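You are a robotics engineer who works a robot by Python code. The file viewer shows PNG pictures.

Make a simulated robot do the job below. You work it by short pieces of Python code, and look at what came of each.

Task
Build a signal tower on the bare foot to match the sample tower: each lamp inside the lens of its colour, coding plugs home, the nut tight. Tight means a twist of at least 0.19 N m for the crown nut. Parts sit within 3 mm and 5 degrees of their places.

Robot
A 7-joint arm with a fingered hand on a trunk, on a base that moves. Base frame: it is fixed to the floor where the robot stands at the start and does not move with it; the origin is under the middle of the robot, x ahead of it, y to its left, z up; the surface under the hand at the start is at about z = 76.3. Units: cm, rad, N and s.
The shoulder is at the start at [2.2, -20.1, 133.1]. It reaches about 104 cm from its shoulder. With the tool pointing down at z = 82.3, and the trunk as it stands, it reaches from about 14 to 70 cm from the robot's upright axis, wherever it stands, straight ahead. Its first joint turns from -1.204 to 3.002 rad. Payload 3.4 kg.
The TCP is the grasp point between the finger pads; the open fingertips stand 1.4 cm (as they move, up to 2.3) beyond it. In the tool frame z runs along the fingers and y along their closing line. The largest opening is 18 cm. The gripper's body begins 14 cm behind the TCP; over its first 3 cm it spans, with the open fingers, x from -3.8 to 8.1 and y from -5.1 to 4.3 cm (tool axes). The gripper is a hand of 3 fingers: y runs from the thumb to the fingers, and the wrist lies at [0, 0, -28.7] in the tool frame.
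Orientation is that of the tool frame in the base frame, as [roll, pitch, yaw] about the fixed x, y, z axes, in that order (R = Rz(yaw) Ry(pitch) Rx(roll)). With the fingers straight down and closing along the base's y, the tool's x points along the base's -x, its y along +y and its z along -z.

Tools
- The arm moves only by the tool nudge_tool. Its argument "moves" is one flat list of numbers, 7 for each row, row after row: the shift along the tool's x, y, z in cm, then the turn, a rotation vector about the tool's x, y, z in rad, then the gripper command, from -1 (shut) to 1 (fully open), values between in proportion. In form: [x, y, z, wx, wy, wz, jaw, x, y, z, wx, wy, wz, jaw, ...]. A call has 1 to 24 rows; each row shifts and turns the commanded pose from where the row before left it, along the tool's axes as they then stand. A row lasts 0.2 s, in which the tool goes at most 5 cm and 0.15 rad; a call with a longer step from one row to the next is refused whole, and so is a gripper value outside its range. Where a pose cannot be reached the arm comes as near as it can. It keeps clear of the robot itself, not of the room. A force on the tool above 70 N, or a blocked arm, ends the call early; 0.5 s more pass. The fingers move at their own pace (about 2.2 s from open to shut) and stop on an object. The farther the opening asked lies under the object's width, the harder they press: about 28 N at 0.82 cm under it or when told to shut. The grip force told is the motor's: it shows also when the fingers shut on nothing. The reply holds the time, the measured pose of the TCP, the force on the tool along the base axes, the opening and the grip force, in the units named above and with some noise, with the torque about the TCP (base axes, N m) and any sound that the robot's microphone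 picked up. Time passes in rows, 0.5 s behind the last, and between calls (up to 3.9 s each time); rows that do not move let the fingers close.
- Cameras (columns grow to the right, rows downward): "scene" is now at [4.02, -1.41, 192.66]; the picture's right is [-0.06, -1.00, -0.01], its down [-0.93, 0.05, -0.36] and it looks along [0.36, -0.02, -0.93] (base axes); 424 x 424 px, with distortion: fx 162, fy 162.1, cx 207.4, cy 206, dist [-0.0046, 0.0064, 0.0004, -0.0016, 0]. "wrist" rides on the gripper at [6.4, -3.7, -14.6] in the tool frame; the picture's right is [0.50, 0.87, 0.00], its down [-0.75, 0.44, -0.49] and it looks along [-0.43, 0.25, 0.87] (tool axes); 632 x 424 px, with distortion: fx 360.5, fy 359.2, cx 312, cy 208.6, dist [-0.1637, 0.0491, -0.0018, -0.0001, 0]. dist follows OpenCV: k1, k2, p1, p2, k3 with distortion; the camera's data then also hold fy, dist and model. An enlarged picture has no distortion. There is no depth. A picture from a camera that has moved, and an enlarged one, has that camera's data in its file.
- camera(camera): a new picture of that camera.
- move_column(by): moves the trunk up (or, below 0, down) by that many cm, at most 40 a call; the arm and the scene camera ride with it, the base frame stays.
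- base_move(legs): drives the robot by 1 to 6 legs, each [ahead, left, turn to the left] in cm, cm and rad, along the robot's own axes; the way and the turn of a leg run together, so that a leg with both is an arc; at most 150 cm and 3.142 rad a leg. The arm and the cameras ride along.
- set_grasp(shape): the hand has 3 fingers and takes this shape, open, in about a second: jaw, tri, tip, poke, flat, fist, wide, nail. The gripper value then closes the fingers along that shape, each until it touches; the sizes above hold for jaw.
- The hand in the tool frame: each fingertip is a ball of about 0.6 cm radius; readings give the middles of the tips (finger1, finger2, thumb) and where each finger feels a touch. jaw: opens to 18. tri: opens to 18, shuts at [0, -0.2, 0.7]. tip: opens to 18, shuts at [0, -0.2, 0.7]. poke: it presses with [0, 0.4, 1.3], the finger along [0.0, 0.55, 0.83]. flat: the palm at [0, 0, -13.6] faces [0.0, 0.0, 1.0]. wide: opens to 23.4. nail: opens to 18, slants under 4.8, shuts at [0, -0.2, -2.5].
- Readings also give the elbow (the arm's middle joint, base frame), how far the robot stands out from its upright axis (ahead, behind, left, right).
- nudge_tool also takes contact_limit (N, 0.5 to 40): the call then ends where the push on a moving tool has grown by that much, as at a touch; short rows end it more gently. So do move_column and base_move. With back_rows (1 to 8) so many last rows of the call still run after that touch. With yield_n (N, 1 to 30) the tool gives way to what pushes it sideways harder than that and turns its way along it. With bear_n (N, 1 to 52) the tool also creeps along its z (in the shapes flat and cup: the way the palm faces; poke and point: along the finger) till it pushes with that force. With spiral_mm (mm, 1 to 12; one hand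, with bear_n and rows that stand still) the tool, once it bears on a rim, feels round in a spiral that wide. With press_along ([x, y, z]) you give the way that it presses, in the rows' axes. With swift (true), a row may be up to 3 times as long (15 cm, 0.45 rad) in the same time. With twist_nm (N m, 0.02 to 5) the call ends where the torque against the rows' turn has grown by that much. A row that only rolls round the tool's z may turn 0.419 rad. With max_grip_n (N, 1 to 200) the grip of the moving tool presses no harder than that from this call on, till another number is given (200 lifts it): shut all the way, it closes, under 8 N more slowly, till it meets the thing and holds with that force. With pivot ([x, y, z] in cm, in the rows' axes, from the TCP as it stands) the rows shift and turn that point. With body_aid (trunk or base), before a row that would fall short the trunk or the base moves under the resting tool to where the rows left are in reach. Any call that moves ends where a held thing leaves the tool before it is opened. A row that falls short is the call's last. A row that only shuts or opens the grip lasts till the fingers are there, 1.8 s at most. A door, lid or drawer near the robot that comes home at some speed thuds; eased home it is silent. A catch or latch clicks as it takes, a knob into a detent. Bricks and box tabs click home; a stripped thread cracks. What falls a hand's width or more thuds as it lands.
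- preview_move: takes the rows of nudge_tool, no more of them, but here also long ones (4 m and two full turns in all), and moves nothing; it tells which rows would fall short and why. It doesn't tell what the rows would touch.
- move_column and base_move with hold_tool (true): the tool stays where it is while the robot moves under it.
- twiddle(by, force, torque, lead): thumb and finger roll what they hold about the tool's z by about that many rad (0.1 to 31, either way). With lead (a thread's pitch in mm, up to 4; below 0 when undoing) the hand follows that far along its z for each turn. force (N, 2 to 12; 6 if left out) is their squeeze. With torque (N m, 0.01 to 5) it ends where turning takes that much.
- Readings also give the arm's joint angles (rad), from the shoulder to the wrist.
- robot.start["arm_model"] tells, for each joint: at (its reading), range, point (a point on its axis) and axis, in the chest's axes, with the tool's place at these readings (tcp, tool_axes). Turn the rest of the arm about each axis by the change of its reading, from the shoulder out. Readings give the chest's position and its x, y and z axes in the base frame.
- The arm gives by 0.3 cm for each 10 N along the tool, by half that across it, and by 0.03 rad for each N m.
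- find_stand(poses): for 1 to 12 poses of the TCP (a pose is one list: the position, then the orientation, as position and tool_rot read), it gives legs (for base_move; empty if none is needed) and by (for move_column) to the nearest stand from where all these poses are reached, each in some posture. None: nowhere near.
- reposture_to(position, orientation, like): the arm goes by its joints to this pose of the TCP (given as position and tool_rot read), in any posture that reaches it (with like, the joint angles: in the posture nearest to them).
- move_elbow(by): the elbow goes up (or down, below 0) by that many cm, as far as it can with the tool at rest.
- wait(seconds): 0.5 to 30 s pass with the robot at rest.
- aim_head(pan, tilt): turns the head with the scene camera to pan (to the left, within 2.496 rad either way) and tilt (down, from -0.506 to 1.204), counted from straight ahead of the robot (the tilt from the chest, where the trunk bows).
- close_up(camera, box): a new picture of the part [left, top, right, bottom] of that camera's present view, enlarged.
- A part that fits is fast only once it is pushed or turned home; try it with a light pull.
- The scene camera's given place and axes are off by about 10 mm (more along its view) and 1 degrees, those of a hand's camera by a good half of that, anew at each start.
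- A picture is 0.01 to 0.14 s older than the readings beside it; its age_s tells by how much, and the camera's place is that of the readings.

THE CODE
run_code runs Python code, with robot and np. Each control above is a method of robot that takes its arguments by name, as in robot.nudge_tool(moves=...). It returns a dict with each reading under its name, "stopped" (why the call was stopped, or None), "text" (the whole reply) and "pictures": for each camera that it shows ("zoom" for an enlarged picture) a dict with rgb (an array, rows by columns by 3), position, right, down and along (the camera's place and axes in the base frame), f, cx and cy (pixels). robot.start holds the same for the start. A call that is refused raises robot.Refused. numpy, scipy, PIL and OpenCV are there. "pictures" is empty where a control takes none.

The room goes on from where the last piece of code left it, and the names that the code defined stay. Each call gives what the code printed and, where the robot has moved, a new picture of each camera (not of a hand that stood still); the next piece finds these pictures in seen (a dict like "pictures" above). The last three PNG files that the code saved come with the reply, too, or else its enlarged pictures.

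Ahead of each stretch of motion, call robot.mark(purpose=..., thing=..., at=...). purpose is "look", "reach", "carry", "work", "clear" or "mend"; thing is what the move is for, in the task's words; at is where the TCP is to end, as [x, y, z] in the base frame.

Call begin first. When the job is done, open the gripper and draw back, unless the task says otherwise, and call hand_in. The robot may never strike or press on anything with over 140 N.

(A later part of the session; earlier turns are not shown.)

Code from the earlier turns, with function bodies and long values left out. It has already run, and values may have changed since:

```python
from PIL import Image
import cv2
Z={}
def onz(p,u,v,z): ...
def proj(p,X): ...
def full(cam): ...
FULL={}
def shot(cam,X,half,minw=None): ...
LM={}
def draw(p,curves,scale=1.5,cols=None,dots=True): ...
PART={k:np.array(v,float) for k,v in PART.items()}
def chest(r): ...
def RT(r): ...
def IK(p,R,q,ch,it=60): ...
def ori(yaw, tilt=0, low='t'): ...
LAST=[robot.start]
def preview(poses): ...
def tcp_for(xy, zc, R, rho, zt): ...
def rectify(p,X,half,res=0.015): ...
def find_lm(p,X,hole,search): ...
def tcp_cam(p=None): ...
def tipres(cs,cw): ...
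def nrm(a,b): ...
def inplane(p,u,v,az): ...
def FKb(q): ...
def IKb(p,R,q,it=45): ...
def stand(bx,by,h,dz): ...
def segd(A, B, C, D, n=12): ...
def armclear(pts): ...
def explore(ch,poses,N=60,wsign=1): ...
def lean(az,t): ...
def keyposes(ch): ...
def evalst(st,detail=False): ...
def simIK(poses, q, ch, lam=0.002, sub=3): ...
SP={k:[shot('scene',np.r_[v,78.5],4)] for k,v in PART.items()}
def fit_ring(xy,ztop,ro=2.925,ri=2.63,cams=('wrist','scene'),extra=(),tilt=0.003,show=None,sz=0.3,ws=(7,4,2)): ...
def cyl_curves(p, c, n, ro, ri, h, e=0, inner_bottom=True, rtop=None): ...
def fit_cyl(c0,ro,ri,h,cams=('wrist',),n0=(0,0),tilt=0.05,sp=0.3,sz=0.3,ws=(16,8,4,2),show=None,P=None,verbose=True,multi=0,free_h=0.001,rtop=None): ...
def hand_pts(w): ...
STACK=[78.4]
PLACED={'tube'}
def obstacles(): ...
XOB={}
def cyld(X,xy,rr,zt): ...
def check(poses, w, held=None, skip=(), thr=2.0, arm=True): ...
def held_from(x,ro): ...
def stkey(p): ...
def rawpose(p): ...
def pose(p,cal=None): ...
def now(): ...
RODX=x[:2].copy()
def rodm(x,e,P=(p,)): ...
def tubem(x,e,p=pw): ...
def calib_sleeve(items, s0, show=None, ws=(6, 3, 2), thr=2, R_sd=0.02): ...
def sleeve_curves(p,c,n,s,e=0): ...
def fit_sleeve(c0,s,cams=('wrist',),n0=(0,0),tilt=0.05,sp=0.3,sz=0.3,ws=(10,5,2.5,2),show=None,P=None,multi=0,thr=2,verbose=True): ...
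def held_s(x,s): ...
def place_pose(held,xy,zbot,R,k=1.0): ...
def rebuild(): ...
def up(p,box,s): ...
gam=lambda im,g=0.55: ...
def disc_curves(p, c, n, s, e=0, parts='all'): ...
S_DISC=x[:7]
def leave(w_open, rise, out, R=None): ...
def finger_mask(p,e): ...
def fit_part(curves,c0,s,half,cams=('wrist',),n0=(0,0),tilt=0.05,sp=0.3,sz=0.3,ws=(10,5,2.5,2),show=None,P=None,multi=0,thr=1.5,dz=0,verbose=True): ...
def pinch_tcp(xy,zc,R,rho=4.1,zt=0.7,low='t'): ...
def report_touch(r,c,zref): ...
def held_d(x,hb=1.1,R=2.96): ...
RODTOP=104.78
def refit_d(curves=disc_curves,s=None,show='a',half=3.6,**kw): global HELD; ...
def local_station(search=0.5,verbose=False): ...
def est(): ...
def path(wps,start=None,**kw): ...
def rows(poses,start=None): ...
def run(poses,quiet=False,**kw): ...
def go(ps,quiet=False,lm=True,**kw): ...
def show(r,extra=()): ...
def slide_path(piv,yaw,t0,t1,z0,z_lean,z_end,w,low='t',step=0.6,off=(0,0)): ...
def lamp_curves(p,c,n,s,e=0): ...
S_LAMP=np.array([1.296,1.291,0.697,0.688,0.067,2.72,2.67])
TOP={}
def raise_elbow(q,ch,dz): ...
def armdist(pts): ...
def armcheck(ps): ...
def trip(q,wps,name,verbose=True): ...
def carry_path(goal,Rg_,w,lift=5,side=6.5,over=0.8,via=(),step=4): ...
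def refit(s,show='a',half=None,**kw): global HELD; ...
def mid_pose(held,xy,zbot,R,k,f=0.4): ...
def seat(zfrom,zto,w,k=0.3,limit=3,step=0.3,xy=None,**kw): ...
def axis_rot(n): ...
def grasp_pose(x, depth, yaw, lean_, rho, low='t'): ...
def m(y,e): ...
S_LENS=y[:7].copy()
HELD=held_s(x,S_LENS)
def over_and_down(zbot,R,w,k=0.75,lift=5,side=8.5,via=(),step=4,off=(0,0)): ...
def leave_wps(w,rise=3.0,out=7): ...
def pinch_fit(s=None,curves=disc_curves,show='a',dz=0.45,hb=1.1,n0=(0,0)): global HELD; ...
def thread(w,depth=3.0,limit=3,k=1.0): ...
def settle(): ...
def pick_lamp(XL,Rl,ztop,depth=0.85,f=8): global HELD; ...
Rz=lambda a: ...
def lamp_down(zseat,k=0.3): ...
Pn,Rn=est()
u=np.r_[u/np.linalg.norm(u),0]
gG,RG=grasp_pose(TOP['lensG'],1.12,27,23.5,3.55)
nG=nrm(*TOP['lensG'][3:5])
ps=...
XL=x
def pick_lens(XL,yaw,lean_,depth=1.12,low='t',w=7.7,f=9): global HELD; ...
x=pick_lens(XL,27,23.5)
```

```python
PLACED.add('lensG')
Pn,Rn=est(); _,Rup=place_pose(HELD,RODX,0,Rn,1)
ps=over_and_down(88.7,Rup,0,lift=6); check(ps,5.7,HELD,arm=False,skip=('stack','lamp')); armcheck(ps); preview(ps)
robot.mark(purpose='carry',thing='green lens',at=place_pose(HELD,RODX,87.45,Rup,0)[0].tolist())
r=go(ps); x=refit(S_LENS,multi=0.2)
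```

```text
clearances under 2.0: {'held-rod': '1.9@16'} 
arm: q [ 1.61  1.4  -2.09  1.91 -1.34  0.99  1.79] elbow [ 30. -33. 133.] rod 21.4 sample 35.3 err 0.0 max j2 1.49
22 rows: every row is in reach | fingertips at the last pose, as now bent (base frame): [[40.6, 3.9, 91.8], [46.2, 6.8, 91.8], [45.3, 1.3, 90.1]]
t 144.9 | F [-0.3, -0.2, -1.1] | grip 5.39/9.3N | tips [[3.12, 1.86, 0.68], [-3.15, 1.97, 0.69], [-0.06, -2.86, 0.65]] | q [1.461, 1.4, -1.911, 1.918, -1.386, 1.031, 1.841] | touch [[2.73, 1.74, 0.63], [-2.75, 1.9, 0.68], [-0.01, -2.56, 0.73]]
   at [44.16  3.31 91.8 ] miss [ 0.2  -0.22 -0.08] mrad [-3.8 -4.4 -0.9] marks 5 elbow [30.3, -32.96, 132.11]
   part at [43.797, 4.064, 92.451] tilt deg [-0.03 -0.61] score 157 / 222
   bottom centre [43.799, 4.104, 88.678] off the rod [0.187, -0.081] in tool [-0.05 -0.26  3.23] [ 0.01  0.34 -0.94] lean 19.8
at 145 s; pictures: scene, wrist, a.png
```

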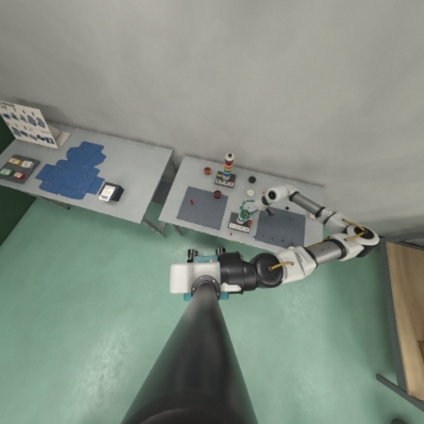

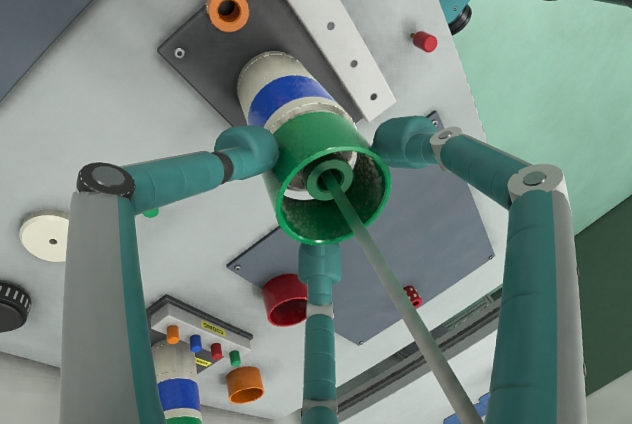

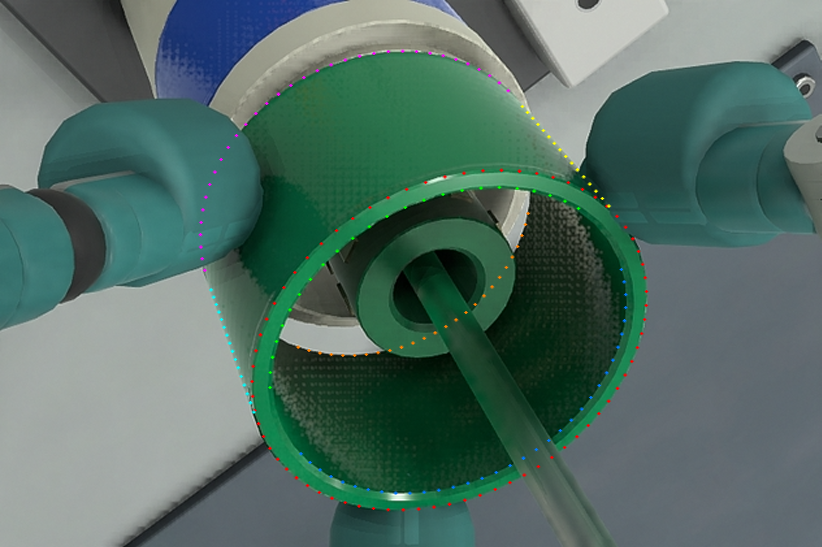

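```python
r=seat(88.2,87.1,0,k=0.5,limit=4); x=refit(S_LENS)
full('scene')
for k in ('w5',): Z[k].pop('stk',None)
P=[Z['w5'],SP['discD'][0],shot('scene',np.r_[PART['discD'],78],4)]
c=onz(Z['w5'],266/1.5,154/1.5,77.8); print(c)
XDD=fit_part(disc_curves,c,S_DISC,3.6,P=P,tilt=0.1,sz=0.3,multi=0.25,ws=(8,5,3,2),n0=(-0.1,0))
Image.fromarray(np.hstack([cv2.getRectSubPix(draw(p,disc_curves(p,XDD[:3],nrm(*XDD[3:5]),S_DISC),s),(600,600),tuple(map(float,(proj(p,XDD[:3])+.5)*s))) for p,s in zip(P,(3,6,6))])).save('b.png')
```

```text
STOP stopped in row 6: the force on the tool changed by as much as was aske | t 146.8 | F [0.4, -0.1, 1.3] | grip 5.35/9.1N | tips [[3.12, 1.86, 0.68], [-3.07, 2.01, 0.73], [-0.06, -2.86, 0.65]] | q [1.436, 1.382, -1.916, 1.913, -1.4, 1.004, 1.85] | touch [[2.63, 1.89, 0.6], [-2.77, 1.82, 0.72], [-0.03, -2.5, 0.84]]
   at [43.94  3.62 90.65] miss [-0.03  0.22 -0.  ] mrad [ 2.5 -0.4 -0.6] marks 5 elbow [30.75, -32.7, 131.68]
   part at [43.566, 4.348, 91.358] tilt deg [-0.1   0.32] score 151 / 222
   bottom centre [43.572, 4.327, 87.584] off the rod [-0.039, 0.142] in tool [-0.   -0.31  3.15] [ 0.    0.35 -0.94] lean 20.5
[ 32.59 -34.87  77.8 ]
   part at [32.633, -34.83, 77.9] tilt deg [-9.51  0.33] score 413 / 681
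at 147 s; pictures: scene, wrist, a.png, b.png
```

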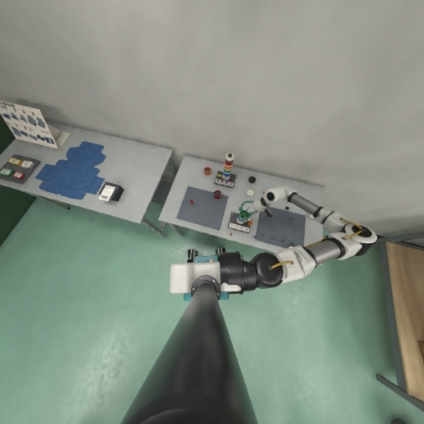

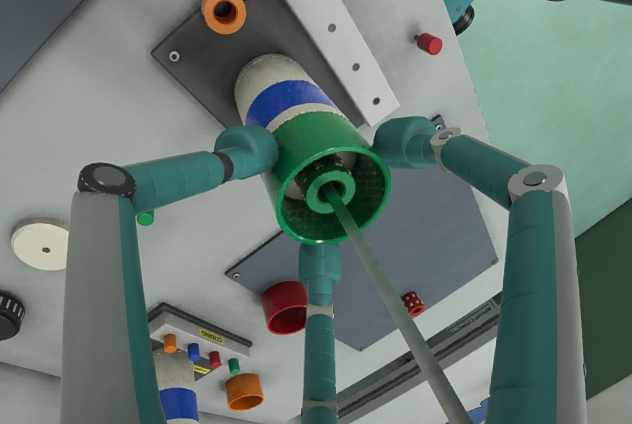

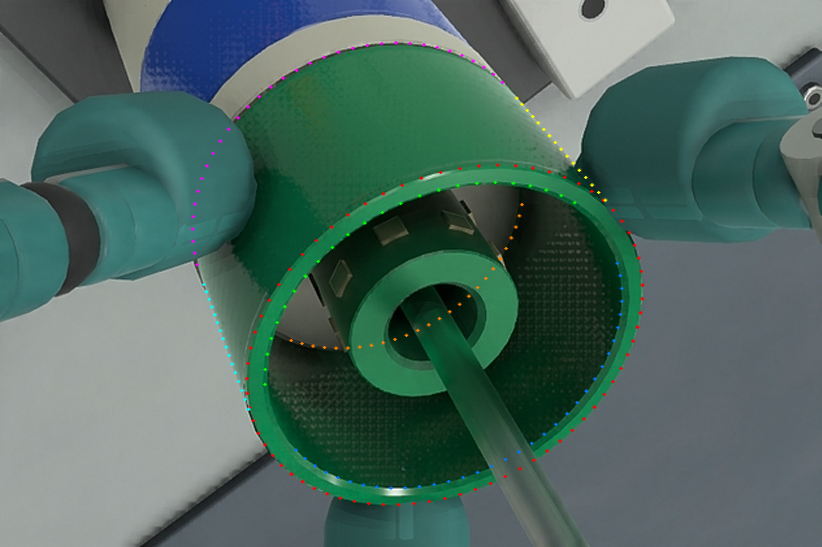

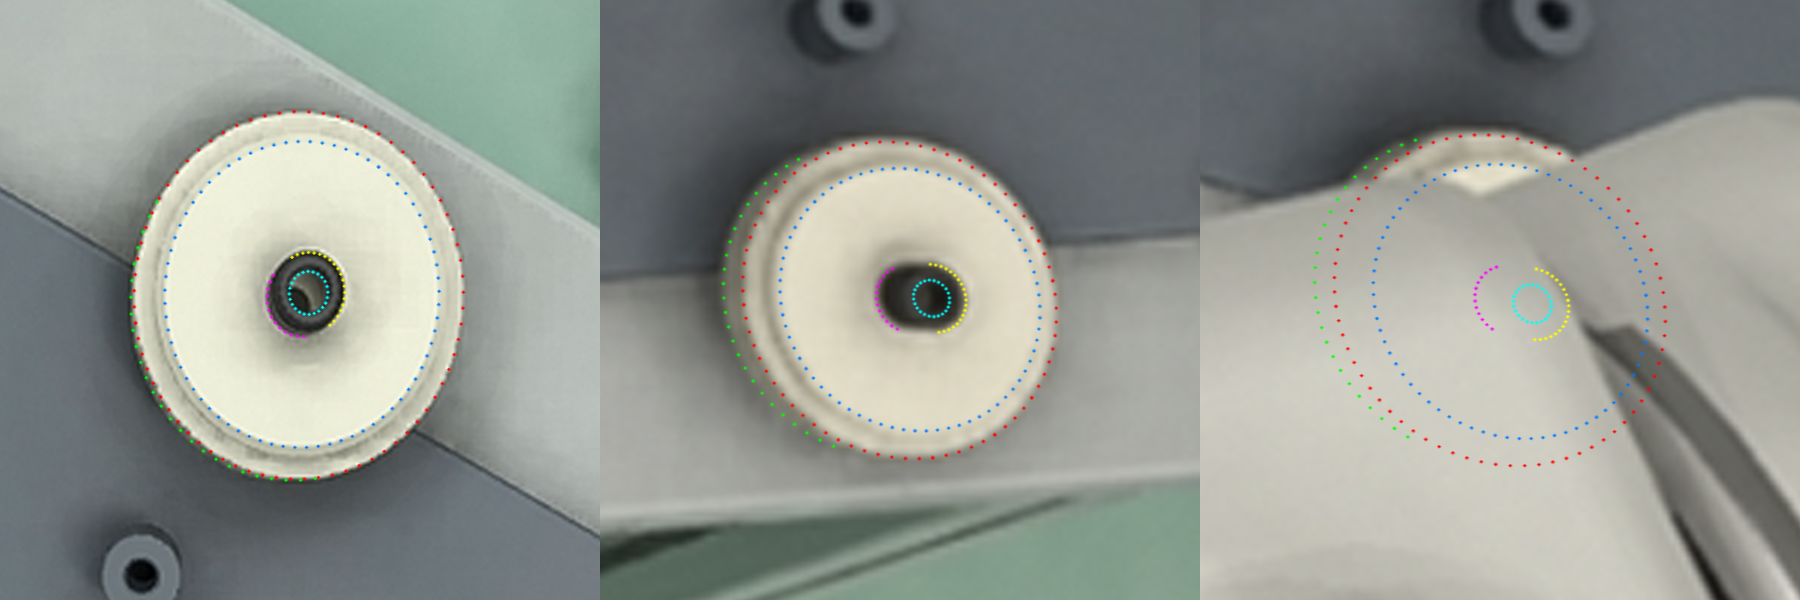

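```python
STACK[0]=91.3; XOB.pop('lamp',None); PART['discD']=XDD[:2].copy()
def disc_grasp(x,yaw,ktilt=1.0,depth=0.33):
    A=axis_rot(nrm(x[3]*ktilt,x[4]*ktilt)); R=A@ori(yaw,0); c=x[:3]-nrm(x[3],x[4])*depth
    return c-R@np.array([0,0,0.7]),R
gD,RDd=disc_grasp(XDD,5,0.85)
Pn,Rn,u,wl=leave_wps(7.5,3.4,7)
ps=path(wl+[(gD+[0,2,9],RDd,7.5),(gD+[-0.4,0,3.2],RDd,7.5)],blend=2.5); check(ps,7.5,arm=False); armcheck(ps+[(gD,RDd,7.5)]); preview(ps+[(gD,RDd,7.5)])
robot.mark(purpose='clear',thing='green lens',at=wl[-1][0].tolist())
r=run([(Pn,Rn,7.5)])
robot.mark(purpose='reach',thing='third lamp disc',at=gD.tolist())
r=go(ps)
x=fit_part(disc_curves,XDD[:3],S_DISC,3.6,n0=XDD[3:5],tilt=0.05,sz=0.15,ws=(10,5,3,2),multi=0.2,show='a'); XD=x
gD,RDd=disc_grasp(XD,5,0.85); print(hand_pts(7.5)[[20,43,66],:3]@RDd.T+gD); check([(gD,RDd,7.5)],7.5,arm=False)
```

```text
clearances under 2.0: {'rod': '1.5@0', 'stack': '0.4@0', 'discD': '1.8@12'} 
arm: q [ 1.52  2.09 -2.34  1.74 -1.73  0.63  1.55] elbow [  5. -39. 133.] rod 32.6 sample 42.7 err 0.0 max j2 2.21
14 rows: every row is in reach | fingertips at the last pose, as now bent (base frame): [[29.6, -33.0, 77.1], [35.7, -32.3, 78.0], [33.0, -37.4, 77.6]]
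t 148.1 | F [-0.6, 0.2, -0.2] | grip 7.56/0.1N | tips [[3.9, 2.34, 0.72], [-3.93, 2.2, 0.71], [-0.03, -4.3, 0.68]] | q [1.436, 1.384, -1.916, 1.913, -1.4, 1.0, 1.848] | mean force [0.13, -0.37, 0.55]
t 151.9 | F [-0.1, -0.6, 0.5] | grip 7.5/0.0N | tips [[3.78, 2.16, 0.76], [-3.78, 2.14, 0.69], [0.01, -4.44, 0.72]] | q [1.506, 2.185, -2.217, 1.84, -1.766, 0.742, 1.548]
   at [ 32.16 -34.79  81.44] miss [-0.03  0.03 -0.03] mrad [ 1.1 -2.6  0.2] marks 2 elbow [0.72, -38.76, 133.23]
   part at [32.673, -34.701, 77.934] tilt deg [-10.96  -0.27] score 212 / 227
[[ 28.85 -32.86  76.94]
 [ 36.26 -32.21  78.14]
 [ 33.12 -39.03  77.6 ]]
clearances under 2.0: {'discD': '0.6@0', 'post0': '1.6@0', 'post1': '1.8@0'}
at 152 s; pictures: scene, wrist, a.png
```

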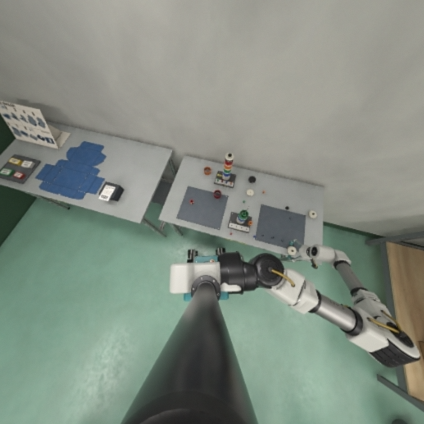

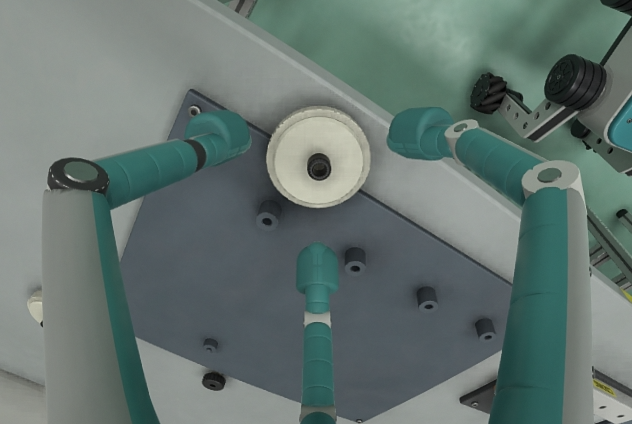

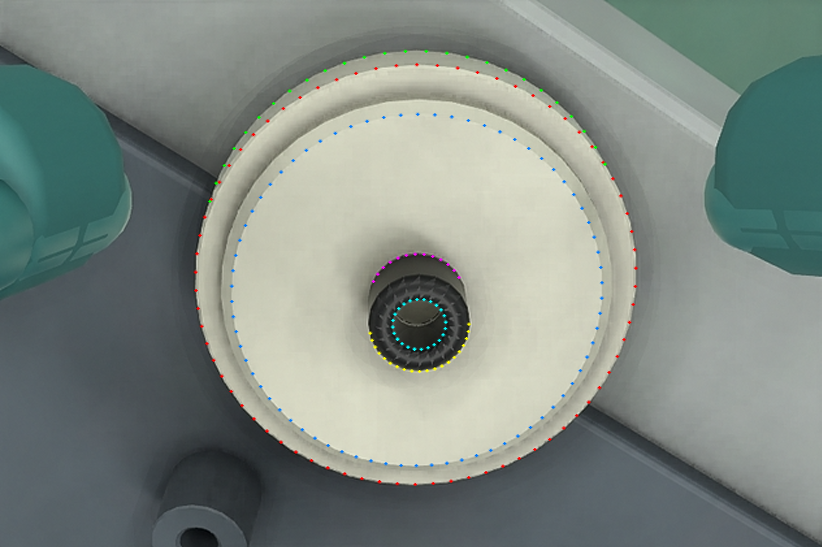

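```python
gD,RDd=disc_grasp(XD,5,0.85,depth=0.32)
r=go(path([(gD+[-0.03,0,0.2],RDd,7.5)],step=1.5)+[(gD,RDd,6.8),(gD,RDd,0.0)],max_grip_n=9)
x=fit_part(disc_curves,XD[:3],S_DISC,3.6,n0=XD[3:5],tilt=0.05,sz=0.15,ws=(10,5,3,2),multi=0.2,show='a'); HELD=held_d(x); print(HELD[:2])
P,R=now(); n=nrm(x[3],x[4]); print('tips over the flange bottom',(np.array(r['fingertips'])@R.T+P-x[:3])@n+1.0)
```

```text
t 154.3 | F [0.1, 0.5, -0.5] | grip 5.55/9.0N | tips [[3.0, 1.78, 0.61], [-2.72, 1.6, 0.75], [-0.04, -3.46, 0.69]] | q [1.555, 2.14, -2.311, 1.791, -1.78, 0.675, 1.564] | touch [[2.66, 1.51, 0.75], [-2.45, 1.41, 0.71], [0.01, -3.01, 0.64]]
   at [ 32.81 -34.59  78.3 ] miss [ 0.18  0.11 -0.02] mrad [-1.6  4.8 -0.1] marks 1 elbow [2.59, -38.87, 131.78]
   part at [32.636, -34.682, 77.903] tilt deg [-11.46  -0.02] score 183 / 227
(array([ 0.19, -0.08,  1.46]), array([ 0.04,  0.01, -1.  ]))
tips over the flange bottom [0.87 0.5  0.64]
at 154 s; pictures: scene, wrist, a.png
```

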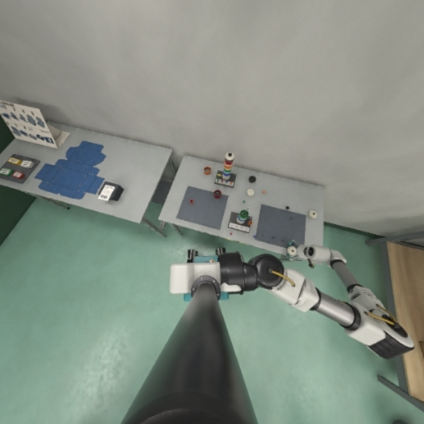

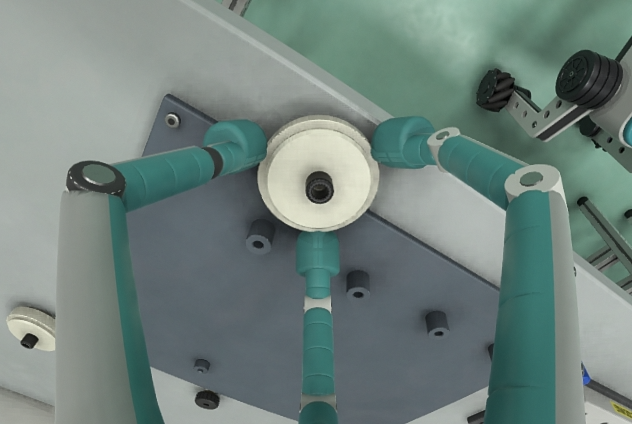

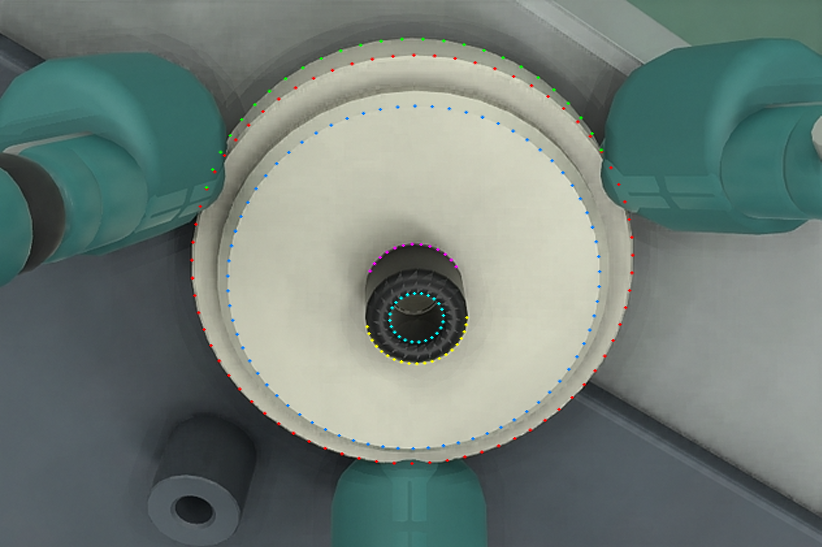

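```python
PLACED.add('discD')
Pn,Rn=est(); _,Rup=place_pose(HELD,RODX,0,Rn,1); g1,R1=place_pose(HELD,RODX+[0.05,0.15],RODTOP+0.75,Rz(15)@Rup,1.0)
ps=carry_path(g1,R1,0,step=3.8,over=0.9); check(ps,5.6,HELD,arm=False); armcheck(ps); preview(ps)
robot.mark(purpose='carry',thing='third lamp disc',at=place_pose(HELD,RODX,91.15,R1,0)[0].tolist())
r=go(ps); x=refit_d(cams=('wrist',),multi=0.2)
```

```text
clearances under 2.0: {'held-rod': '1.9@14', 'post0': '1.6@0', 'held-post0': '1.7@0'} 
arm: q [ 1.57  1.25 -1.51  2.09 -1.51  1.65  2.41] elbow [ 35. -29. 133.] rod 34.6 sample 47.4 err 0.0 max j2 2.20
16 rows: every row is in reach | fingertips at the last pose, as now bent (base frame): [[40.4, 5.3, 106.5], [45.8, 7.1, 106.2], [45.0, 1.4, 106.3]]
t 158.8 | F [-0.3, -0.2, -0.4] | grip 5.55/8.5N | tips [[3.06, 1.7, 0.68], [-2.64, 1.52, 0.77], [-0.02, -3.52, 0.76]] | q [1.6, 1.241, -1.518, 2.11, -1.499, 1.653, 2.443] | touch [[2.71, 1.62, 0.77], [-2.39, 1.22, 0.64], [0.05, -3.11, 0.7]]
   at [ 43.89   4.52 107.09] miss [0.02 0.03 0.11] mrad [ 0.5 -2.  -0.7] marks 10 elbow [35.5, -28.69, 133.61]
   part at [43.738, 4.325, 106.745] tilt deg [ 0.73 -0.39] score 168 / 227
   bottom centre [43.724, 4.333, 105.645] off the rod [0.113, 0.148] in tool [ 0.17 -0.13  1.45] [ 0.03 -0.01 -1.  ]
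at 159 s; pictures: scene, wrist, a.png
```

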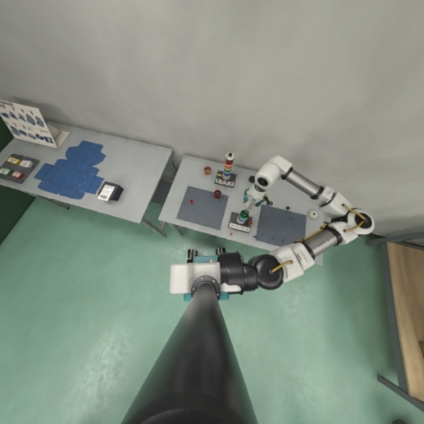

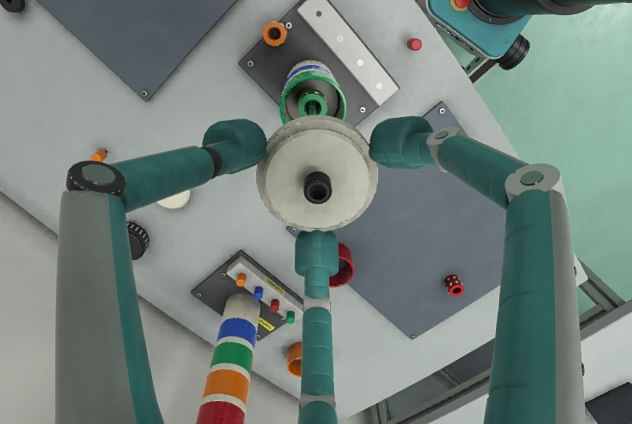

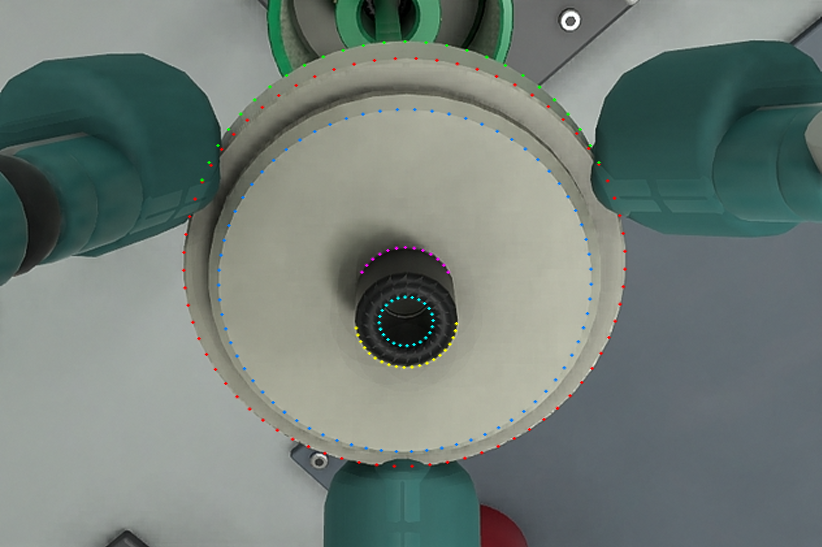

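```python
def slide_seat(zseat,w,limit=3.5,above=0.9):
    Pn,Rn=est(); p,_=place_pose(HELD,RODX,zseat+above,Rn,0)
    ps=path([(p,Rn,w)],step=1.8); check(ps,5.6,skip=('stack',),arm=False); r=go(ps)
    if r['stopped']: return r
    P,R=est(); p,_=place_pose(HELD,RODX,zseat-0.35,R,0); p[:2]=0.5*(p[:2]+P[:2])
    return go(path([(p,R,w)],step=0.3,ease=False),contact_limit=limit)
r=thread(0,2.6)
if not r['stopped']:
    x=refit_d(cams=('wrist',),show='b'); r=slide_seat(91.13,0)
x=refit_d(cams=('wrist',))
```

```text
t 161.1 | F [0.4, 1.7, -0.4] | grip 5.55/9.2N | tips [[3.06, 1.7, 0.68], [-2.69, 1.58, 0.7], [-0.04, -3.41, 0.73]] | q [1.543, 1.248, -1.543, 2.128, -1.567, 1.595, 2.45] | touch [[2.66, 1.53, 0.67], [-2.48, 1.39, 0.67], [-0.06, -3.11, 0.66]]
   at [ 43.71   4.42 103.83] miss [-0.05  0.03  0.01] mrad [ 0.9  1.4 -0.3] marks 8 elbow [35.36, -29.52, 132.88]
   part at [43.556, 4.237, 103.5] tilt deg [0.33 0.08] score 167 / 227
   bottom centre [43.55, 4.235, 102.4] off the rod [-0.062, 0.05] in tool [ 0.17 -0.11  1.44] [ 0.02 -0.   -1.  ]
clearances under 2.0: {} 
t 163.2 | F [0.6, 0.1, -0.4] | grip 5.56/9.0N | tips [[3.06, 1.7, 0.68], [-2.69, 1.58, 0.7], [-0.04, -3.41, 0.73]] | q [1.356, 1.22, -1.62, 2.08, -1.747, 1.41, 2.447] | touch [[2.6, 1.44, 0.6], [-2.41, 1.39, 0.65], [-0.02, -3.09, 0.72]]
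   at [43.69  4.36 93.39] miss [-0.09 -0.   -0.07] mrad [ 1.   1.6 -0.1] marks 5 elbow [35.69, -28.51, 129.33]
STOP stopped in row 5: the force on the tool changed by as much as was aske | t 164.9 | F [0.4, -0.4, 1.7] | grip 5.66/9.3N | tips [[3.06, 1.7, 0.68], [-2.69, 1.58, 0.7], [-0.04, -3.41, 0.73]] | q [1.339, 1.215, -1.623, 2.072, -1.761, 1.395, 2.445] | touch [[2.64, 1.48, 0.6], [-2.37, 1.46, 0.66], [0.06, -3.0, 0.71]]
   at [43.72  4.35 92.5 ] miss [-0.02 -0.01 -0.  ] mrad [1.7 0.7 0.2] marks 5 elbow [35.75, -28.49, 129.33]
   part at [43.563, 4.191, 92.218] tilt deg [0.08 0.17] score 169 / 227
   bottom centre [43.562, 4.187, 91.118] off the rod [-0.05, 0.003] in tool [ 0.17 -0.1   1.39] [ 0.03  0.   -1.  ]
at 165 s; pictures: scene, wrist, b.png, a.png
```

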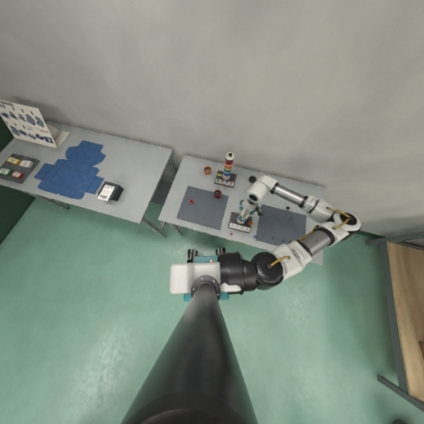

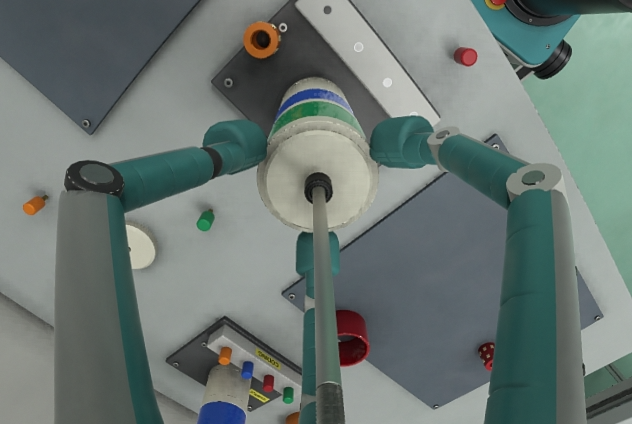

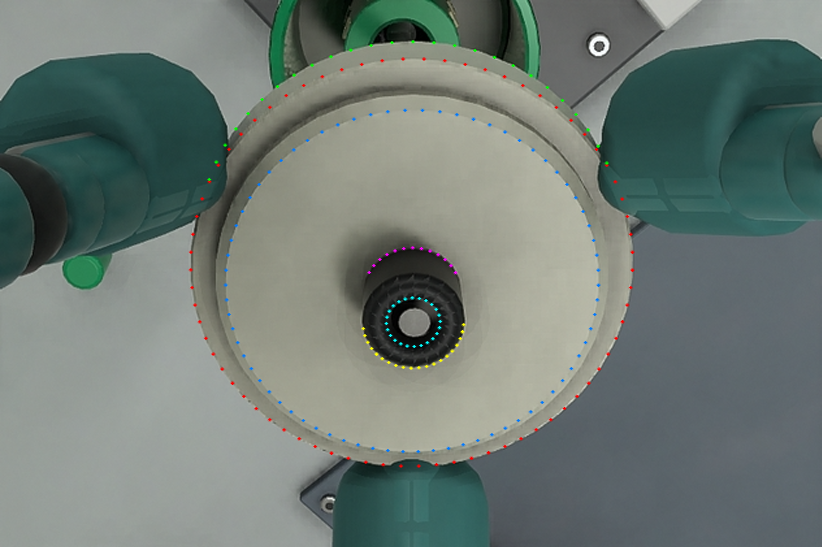

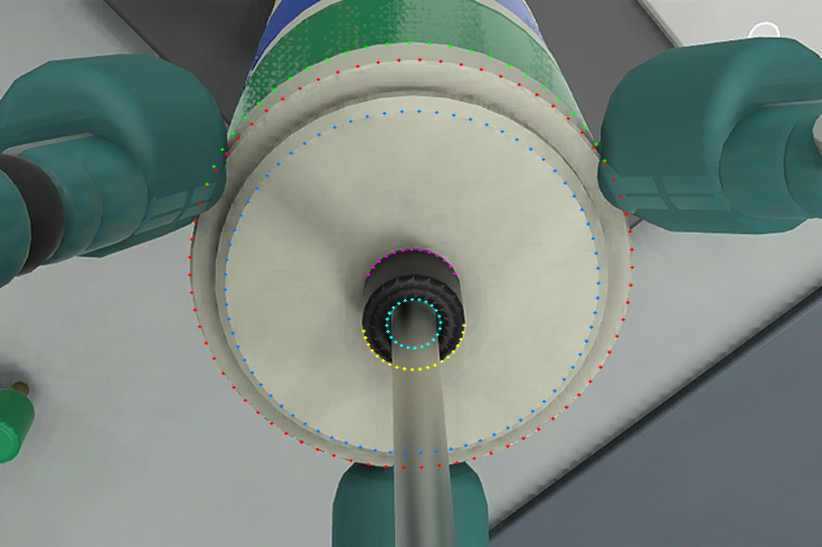

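```python
STACK[0]=92.7; PART['lampO']=np.array([42.76,-2.98])
XOB['hub']=(RODX,0.65,93.7)
for i,t in enumerate(np.linspace(-0.12,1.12,12)): XOB['block%d'%i]=(LM['H1'][:2]*(1-t)+LM['H4'][:2]*t,1.55,79.05)
Pn,Rn=est(); Rl=ori(-7,12,'t'); gl=tcp_for(PART['lampO'],79.75-0.75,Rl,1.8,0.7)
ps=path([(Pn+[0,0,2.6],Rn,7.5),(Pn+[0.3,-5,3.6],ori(10,5),7.5),(np.r_[gl[:2]+[0,-1],93],Rl,4.2),(gl+[0,0,5],Rl,4.2),(gl+[0,0,0.4],Rl,4.2)],blend=2.2,step=3.5)
check(ps[:5],7.5,arm=False); check(ps,4.2,arm=False); armcheck(ps); preview(ps)
```

```text
clearances under 2.0: {'rod': '1.8@0', 'stack': '0.6@0'} 
clearances under 2.0: {'rod': '1.2@1', 'stack': '-1.0@0', 'lampO': '0.7@9', 'hub': '1.0@1', 'block7': '1.4@9', 'block8': '0.6@9', 'block9': '0.1@9', 'block10': '0.0@9', 'block11': '0.4@9'} 
arm: q [ 1.11  1.45 -1.81  1.92 -1.76  0.77  2.53] elbow [ 28. -34. 129.] rod 26.7 sample 40.9 err 0.0 max j2 1.63
10 rows: every row is in reach | fingertips at the last pose, as now bent (base frame): [[40.0, -0.9, 79.8], [45.7, -1.7, 79.8], [42.4, -6.2, 78.7]]
at 165 s; pictures: scene, wrist
```

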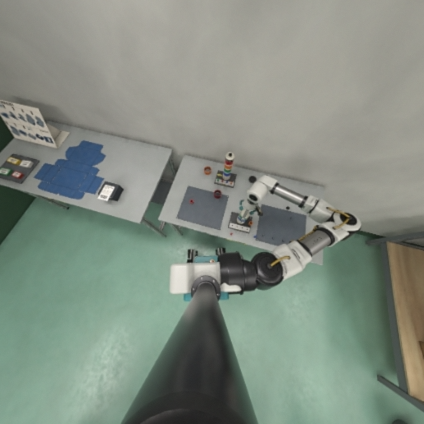

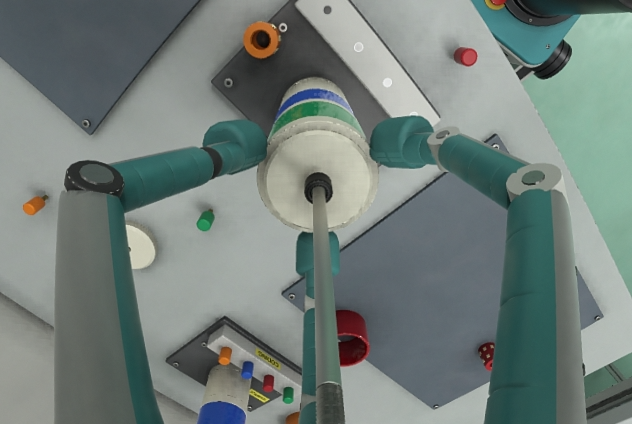

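```python
def gaps(p,R,w,keys):
    H=hand_pts(w); X=H[:,:3]@R.T+p; out={}
    for k,(xy,rr,zt) in obstacles().items():
        kk=k.rstrip('0123456789')
        if kk in keys: out[kk]=round(min(out.get(kk,99),(cyld(X,xy,rr,zt)-H[:,3]).min()),1)
    return out
for yaw in (-7,-18,-28):
    for t in (12,18,22):
        Rl=ori(yaw,t,'t'); gl=tcp_for(PART['lampO'],79.75-0.78,Rl,1.83,0.7)
        q,e=IK(gl,Rl,[1.11,1.45,-1.81,1.92,-1.76,0.77,2.53],chest(LAST[0]))
        print(yaw,t,gaps(gl+[0,0,0.4],Rl,4.0,('block','stack','rod')),gaps(gl,Rl,3.2,('block','stack','rod')),q,round(e,1))
```

```text
-7 12 {'rod': np.float64(4.9), 'stack': np.float64(2.2), 'block': np.float64(0.1)} {'rod': np.float64(4.9), 'stack': np.float64(2.2), 'block': np.float64(0.1)} [ 1.11  1.44 -1.81  1.91 -1.76  0.76  2.53] 0.0
-7 18 {'rod': np.float64(4.9), 'stack': np.float64(2.2), 'block': np.float64(0.2)} {'rod': np.float64(5.0), 'stack': np.float64(2.3), 'block': np.float64(0.1)} [ 1.07  1.49 -1.83  1.88 -1.6   0.62  2.33] 0.0
-7 22 {'rod': np.float64(5.0), 'stack': np.float64(2.3), 'block': np.float64(0.2)} {'rod': np.float64(5.0), 'stack': np.float64(2.3), 'block': np.float64(0.1)} [ 1.03  1.52 -1.85  1.85 -1.45  0.53  2.16] 0.0
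-18 12 {'rod': np.float64(4.2), 'stack': np.float64(1.5), 'block': np.float64(0.4)} {'rod': np.float64(4.3), 'stack': np.float64(1.6), 'block': np.float64(0.4)} [ 1.1   1.45 -1.81  1.95 -1.85  0.75  2.79] 0.0
-18 18 {'rod': np.float64(4.3), 'stack': np.float64(1.6), 'block': np.float64(0.5)} {'rod': np.float64(4.4), 'stack': np.float64(1.7), 'block': np.float64(0.5)} [ 1.06  1.51 -1.83  1.93 -1.74  0.59  2.65] 0.0
-18 22 {'rod': np.float64(4.4), 'stack': np.float64(1.7), 'block': np.float64(0.5)} {'rod': np.float64(4.5), 'stack': np.float64(1.8), 'block': np.float64(0.5)} [ 1.03  1.53 -1.85  1.91 -1.63  0.47  2.5 ] 0.0
-28 12 {'rod': np.float64(3.6), 'stack': np.float64(0.9), 'block': np.float64(0.8)} {'rod': np.float64(3.7), 'stack': np.float64(1.0), 'block': np.float64(0.8)} [-0.24  1.32 -0.31  1.98 -2.    0.98  2.9 ] 0.0
-28 18 {'rod': np.float64(3.7), 'stack': np.float64(1.0), 'block': np.float64(0.9)} {'rod': np.float64(3.9), 'stack': np.float64(1.2), 'block': np.float64(0.8)} [ 1.06  1.51 -1.82  1.98 -1.9   0.58  2.96] 0.0
-28 22 {'rod': np.float64(3.8), 'stack': np.float64(1.1), 'block': np.float64(0.9)} {'rod': np.float64(4.0), 'stack': np.float64(1.3), 'block': np.float64(0.9)} [ 1.03  1.54 -1.84  1.96 -1.85  0.47  2.88] 0.0
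at 165 s; pictures: none, as the robot has not moved
```

```python
Pn,Rn=est(); Rl=ori(-15,17,'t'); gl=tcp_for(PART['lampO'],79.75-0.8,Rl,1.83,0.7)
ps=path([(Pn+[0,0,2.7],Rn,7.5),(Pn+[0.4,-5,3.6],ori(8,6),7.5),(np.r_[gl[:2]+[0,-1.2],93.5],Rl,4.1),(gl+[0,-0.2,7],Rl,4.1),(gl+[0,0,3.2],Rl,4.1)],blend=2.2,step=3.5)
check(ps[:5],7.5,arm=False); check(ps,4.1,arm=False,skip=('hub',)); armcheck(ps); preview(ps+[(gl,Rl,4.1)])
robot.mark(purpose='clear',thing='third lamp disc',at=(Pn+[0.4,-5,3.6]).tolist())
r=run([(Pn,Rn,7.5)])
robot.mark(purpose='reach',thing='orange lamp',at=gl.tolist())
r=go(ps)
x=fit_part(sleeve_curves,np.r_[PART['lampO'],79.75],S_LAMP,2.3,dz=-1.3,tilt=0.002,sz=0.04,multi=0.2,ws=(10,5,3,2),thr=2,show='a'); XL=x
```

```text
clearances under 2.0: {'rod': '1.8@0', 'stack': '0.6@0'} 
clearances under 2.0: {'rod': '1.2@1', 'stack': '-1.0@0', 'lampO': '1.3@9'} 
arm: q [ 1.14  1.55 -1.82  1.98 -1.71  0.69  2.58] elbow [ 25. -36. 131.] rod 26.8 sample 41.0 err 0.0 max j2 1.71
11 rows: every row is in reach | fingertips at the last pose, as now bent (base frame): [[40.3, -0.6, 79.5], [45.8, -2.2, 79.5], [42.0, -6.1, 78.0]]
t 166.1 | F [0.1, -0.4, -0.1] | grip 7.5/0.0N | tips [[3.75, 2.09, 0.69], [-3.86, 2.23, 0.67], [-0.02, -4.3, 0.72]] | q [1.339, 1.215, -1.623, 2.072, -1.763, 1.395, 2.447] | mean force [0.41, -0.01, 0.64]
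t 168.6 | F [0.1, 0.1, 0.3] | grip 4.1/0.0N | tips [[2.33, 1.31, 0.69], [-2.26, 1.22, 0.68], [-0.04, -2.7, 0.73]] | q [1.077, 1.545, -1.751, 2.0, -1.738, 0.707, 2.625]
   at [42.71 -3.3  82.74] miss [ 0.01 -0.09 -0.08] mrad [-3.7  4.7  2.9] marks 7 elbow [24.98, -35.89, 130.64]
   part at [42.742, -2.996, 79.78] tilt deg [-0.02  0.03] score 152 / 196
at 169 s; pictures: scene, wrist, a.png
```

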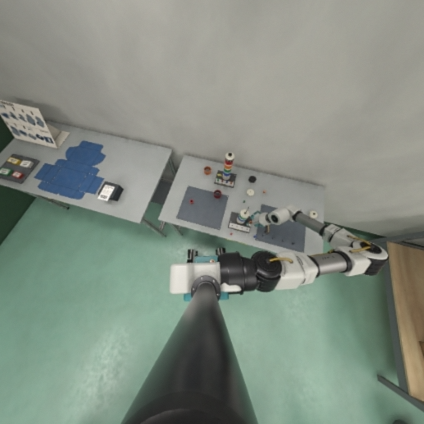

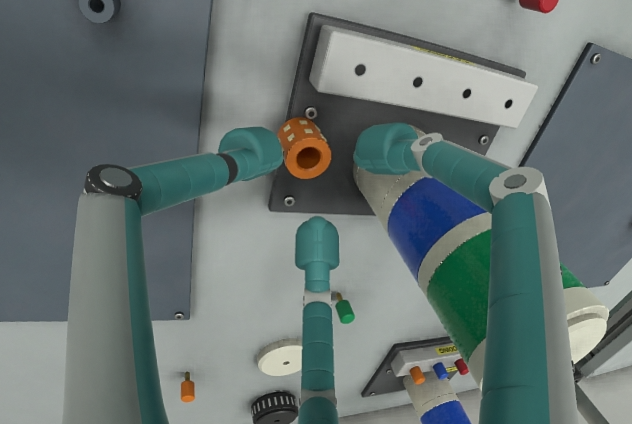

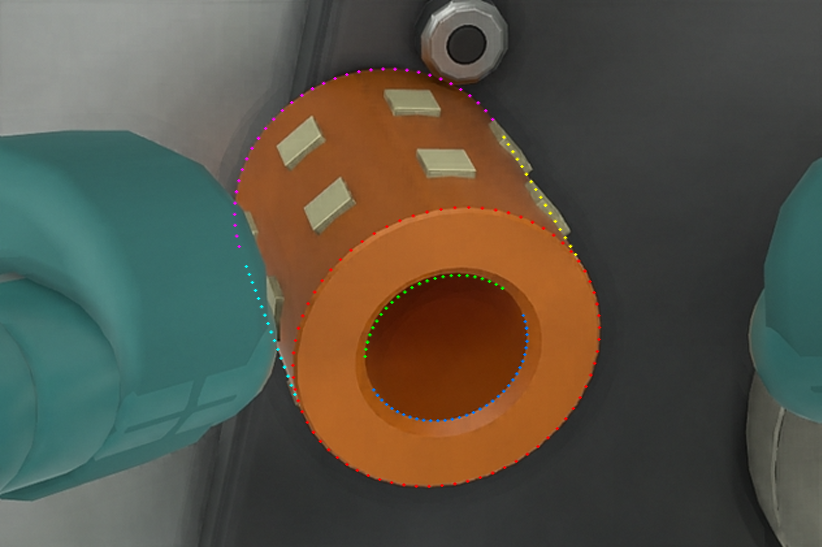

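```python
g=tcp_for(XL[:2],79.76-0.8,Rl,1.83,0.7)
r=go(path([(g+[0,0,0.3],Rl,4.1)],step=1.5)+[(g,Rl,3.3),(g,Rl,0.0)],max_grip_n=8)
x=fit_part(sleeve_curves,XL[:3],S_LAMP,2.3,dz=-1.3,tilt=0.08,sz=0.15,multi=0.15,ws=(12,6,3,2),thr=2,show='a'); report_touch(r,x,x[2]-2.75)
HELD=held_s(x,S_LAMP); print(HELD[:2],'lean',np.degrees(np.arccos(-HELD[1][2])))
PLACED.add('lampO')
Pn,Rn=est(); _,Rup=place_pose(HELD,RODX,0,Rn,1); g1,R1=place_pose(HELD,RODX,RODTOP+0.9,Rz(25)@Rup,1.0)
ps=path([(Pn+[0,-0.5,6],Rn,0),(Pn+[0,-1,17],Rn,0),(g1+[-0.5,-5.5,1.3],R1,0),(g1+[0,0,0.7],R1,0),(g1,R1,0)],step=4,blend=2.5); check(ps,2.5,HELD,arm=False); armcheck(ps); preview(ps)
```

```text
t 171.1 | F [0.3, -0.2, -0.1] | grip 2.4/7.5N | tips [[1.51, 0.91, 0.8], [-1.68, 0.98, 0.71], [-0.04, -1.56, 0.64]] | q [1.03, 1.496, -1.775, 1.946, -1.773, 0.632, 2.637] | touch [[1.09, 0.7, 0.6], [-1.24, 0.78, 0.55], [0.0, -1.14, 0.7]]
   at [42.66 -3.3  79.64] miss [-0.02 -0.07  0.01] mrad [-0.4 -2.3  3.2] marks 6 elbow [26.5, -35.34, 129.39]
   part at [42.739, -3.062, 79.873] tilt deg [-0.69 -2.06] score 118 / 196
   fingertips radius [1.75 1.89 1.55] height [2.02 2.13 1.45]
   touch radius [1.25 1.39 1.13] height [2.15 2.22 1.52]
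(array([-0.02, -0.4 ,  2.51]), array([ 0.  ,  0.26, -0.97])) lean 14.849826595257543
clearances under 2.0: {'held-rod': '1.3@10', 'block8': '1.4@0', 'block9': '0.9@0', 'block10': '0.7@0', 'block11': '0.9@0'} 
arm: q [ 1.38  1.48 -1.31  2.12 -1.38  1.44  2.37] elbow [ 28. -35. 133.] rod 34.1 sample 50.2 err 0.0 max j2 1.75
11 rows: every row is in reach | fingertips at the last pose, as now bent (base frame): [[42.0, 4.8, 107.9], [45.0, 5.5, 107.9], [43.9, 2.7, 107.3]]
at 171 s; pictures: scene, wrist, a.png
```

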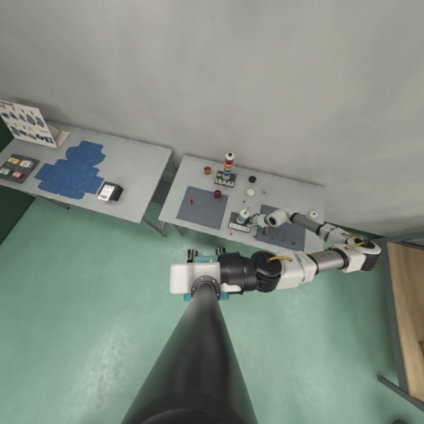

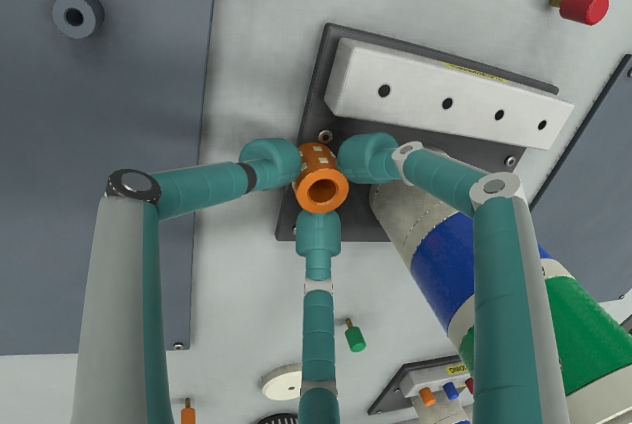

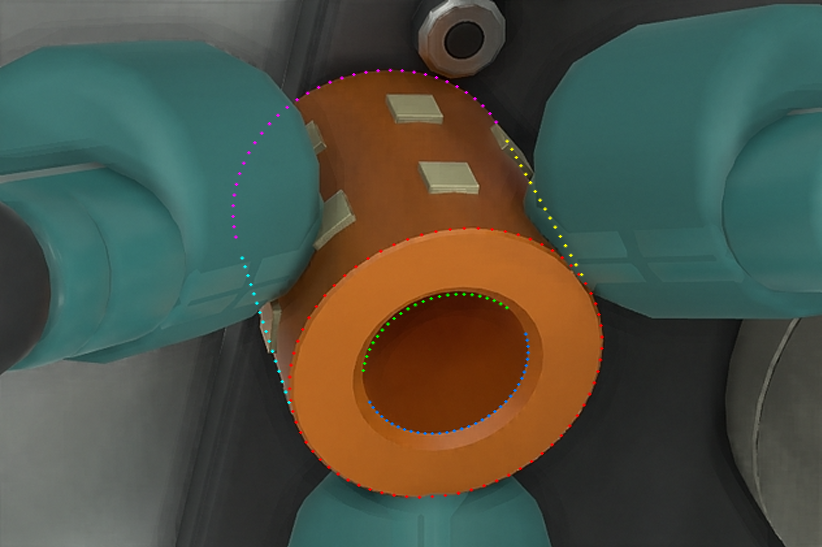

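```python
XOB.pop('hub')
robot.mark(purpose='carry',thing='orange lamp',at=place_pose(HELD,RODX,92.72,R1,0)[0].tolist())
r=go(ps); x=refit(S_LAMP,'b')
P,R=now(); off=np.linalg.norm((P+R@HELD[0])[:2]-RODX)
if not r['stopped'] and off<0.5: x=lamp_down(92.72,k=1.0)
```

```text
t 173.9 | F [0.4, 0.5, -1.5] | grip 2.27/8.1N | tips [[1.43, 0.85, 0.74], [-1.62, 0.87, 0.76], [0.01, -1.64, 0.76]] | q [1.299, 1.466, -1.227, 2.133, -1.393, 1.449, 2.4] | touch [[1.18, 0.66, 0.65], [-1.27, 0.9, 0.51], [0.0, -1.25, 0.72]]
   at [ 43.62   4.01 108.2 ] miss [-0.02  0.09 -0.01] mrad [ 2.1 -5.5  0.3] marks 7 elbow [28.7, -34.18, 132.48]
   part at [43.625, 4.254, 108.403] tilt deg [-0.05 -2.39] score 122 / 196
   bottom centre [43.628, 4.369, 105.655] off the rod [0.016, 0.184] in tool [-0.05 -0.32  2.55] [ 0.    0.22 -0.98] lean 12.6
clearances under 2.0: {'rod': '0.8@2'} 
t 175.8 | F [-0.8, 0.1, 0.0] | grip 2.27/7.9N | tips [[1.52, 0.8, 0.73], [-1.51, 1.01, 0.7], [0.01, -1.64, 0.76]] | q [1.115, 1.421, -1.332, 2.107, -1.593, 1.258, 2.398] | touch [[1.05, 0.68, 0.6], [-1.21, 0.82, 0.52], [0.01, -1.22, 0.77]]
   at [43.49  3.92 96.89] miss [-0.12 -0.01  0.01] mrad [-1.3  2.6 -0.2] marks 7 elbow [29.3, -33.68, 130.12]
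   part at [43.479, 4.163, 97.094] tilt deg [-0.08 -0.31] score 110 / 196
   bottom centre [43.483, 4.178, 94.344] off the rod [-0.129, -0.007] in tool [-0.05 -0.31  2.54] [ 0.01  0.21 -0.98] lean 12.2
at 176 s; pictures: scene, wrist, b.png, a.png
```

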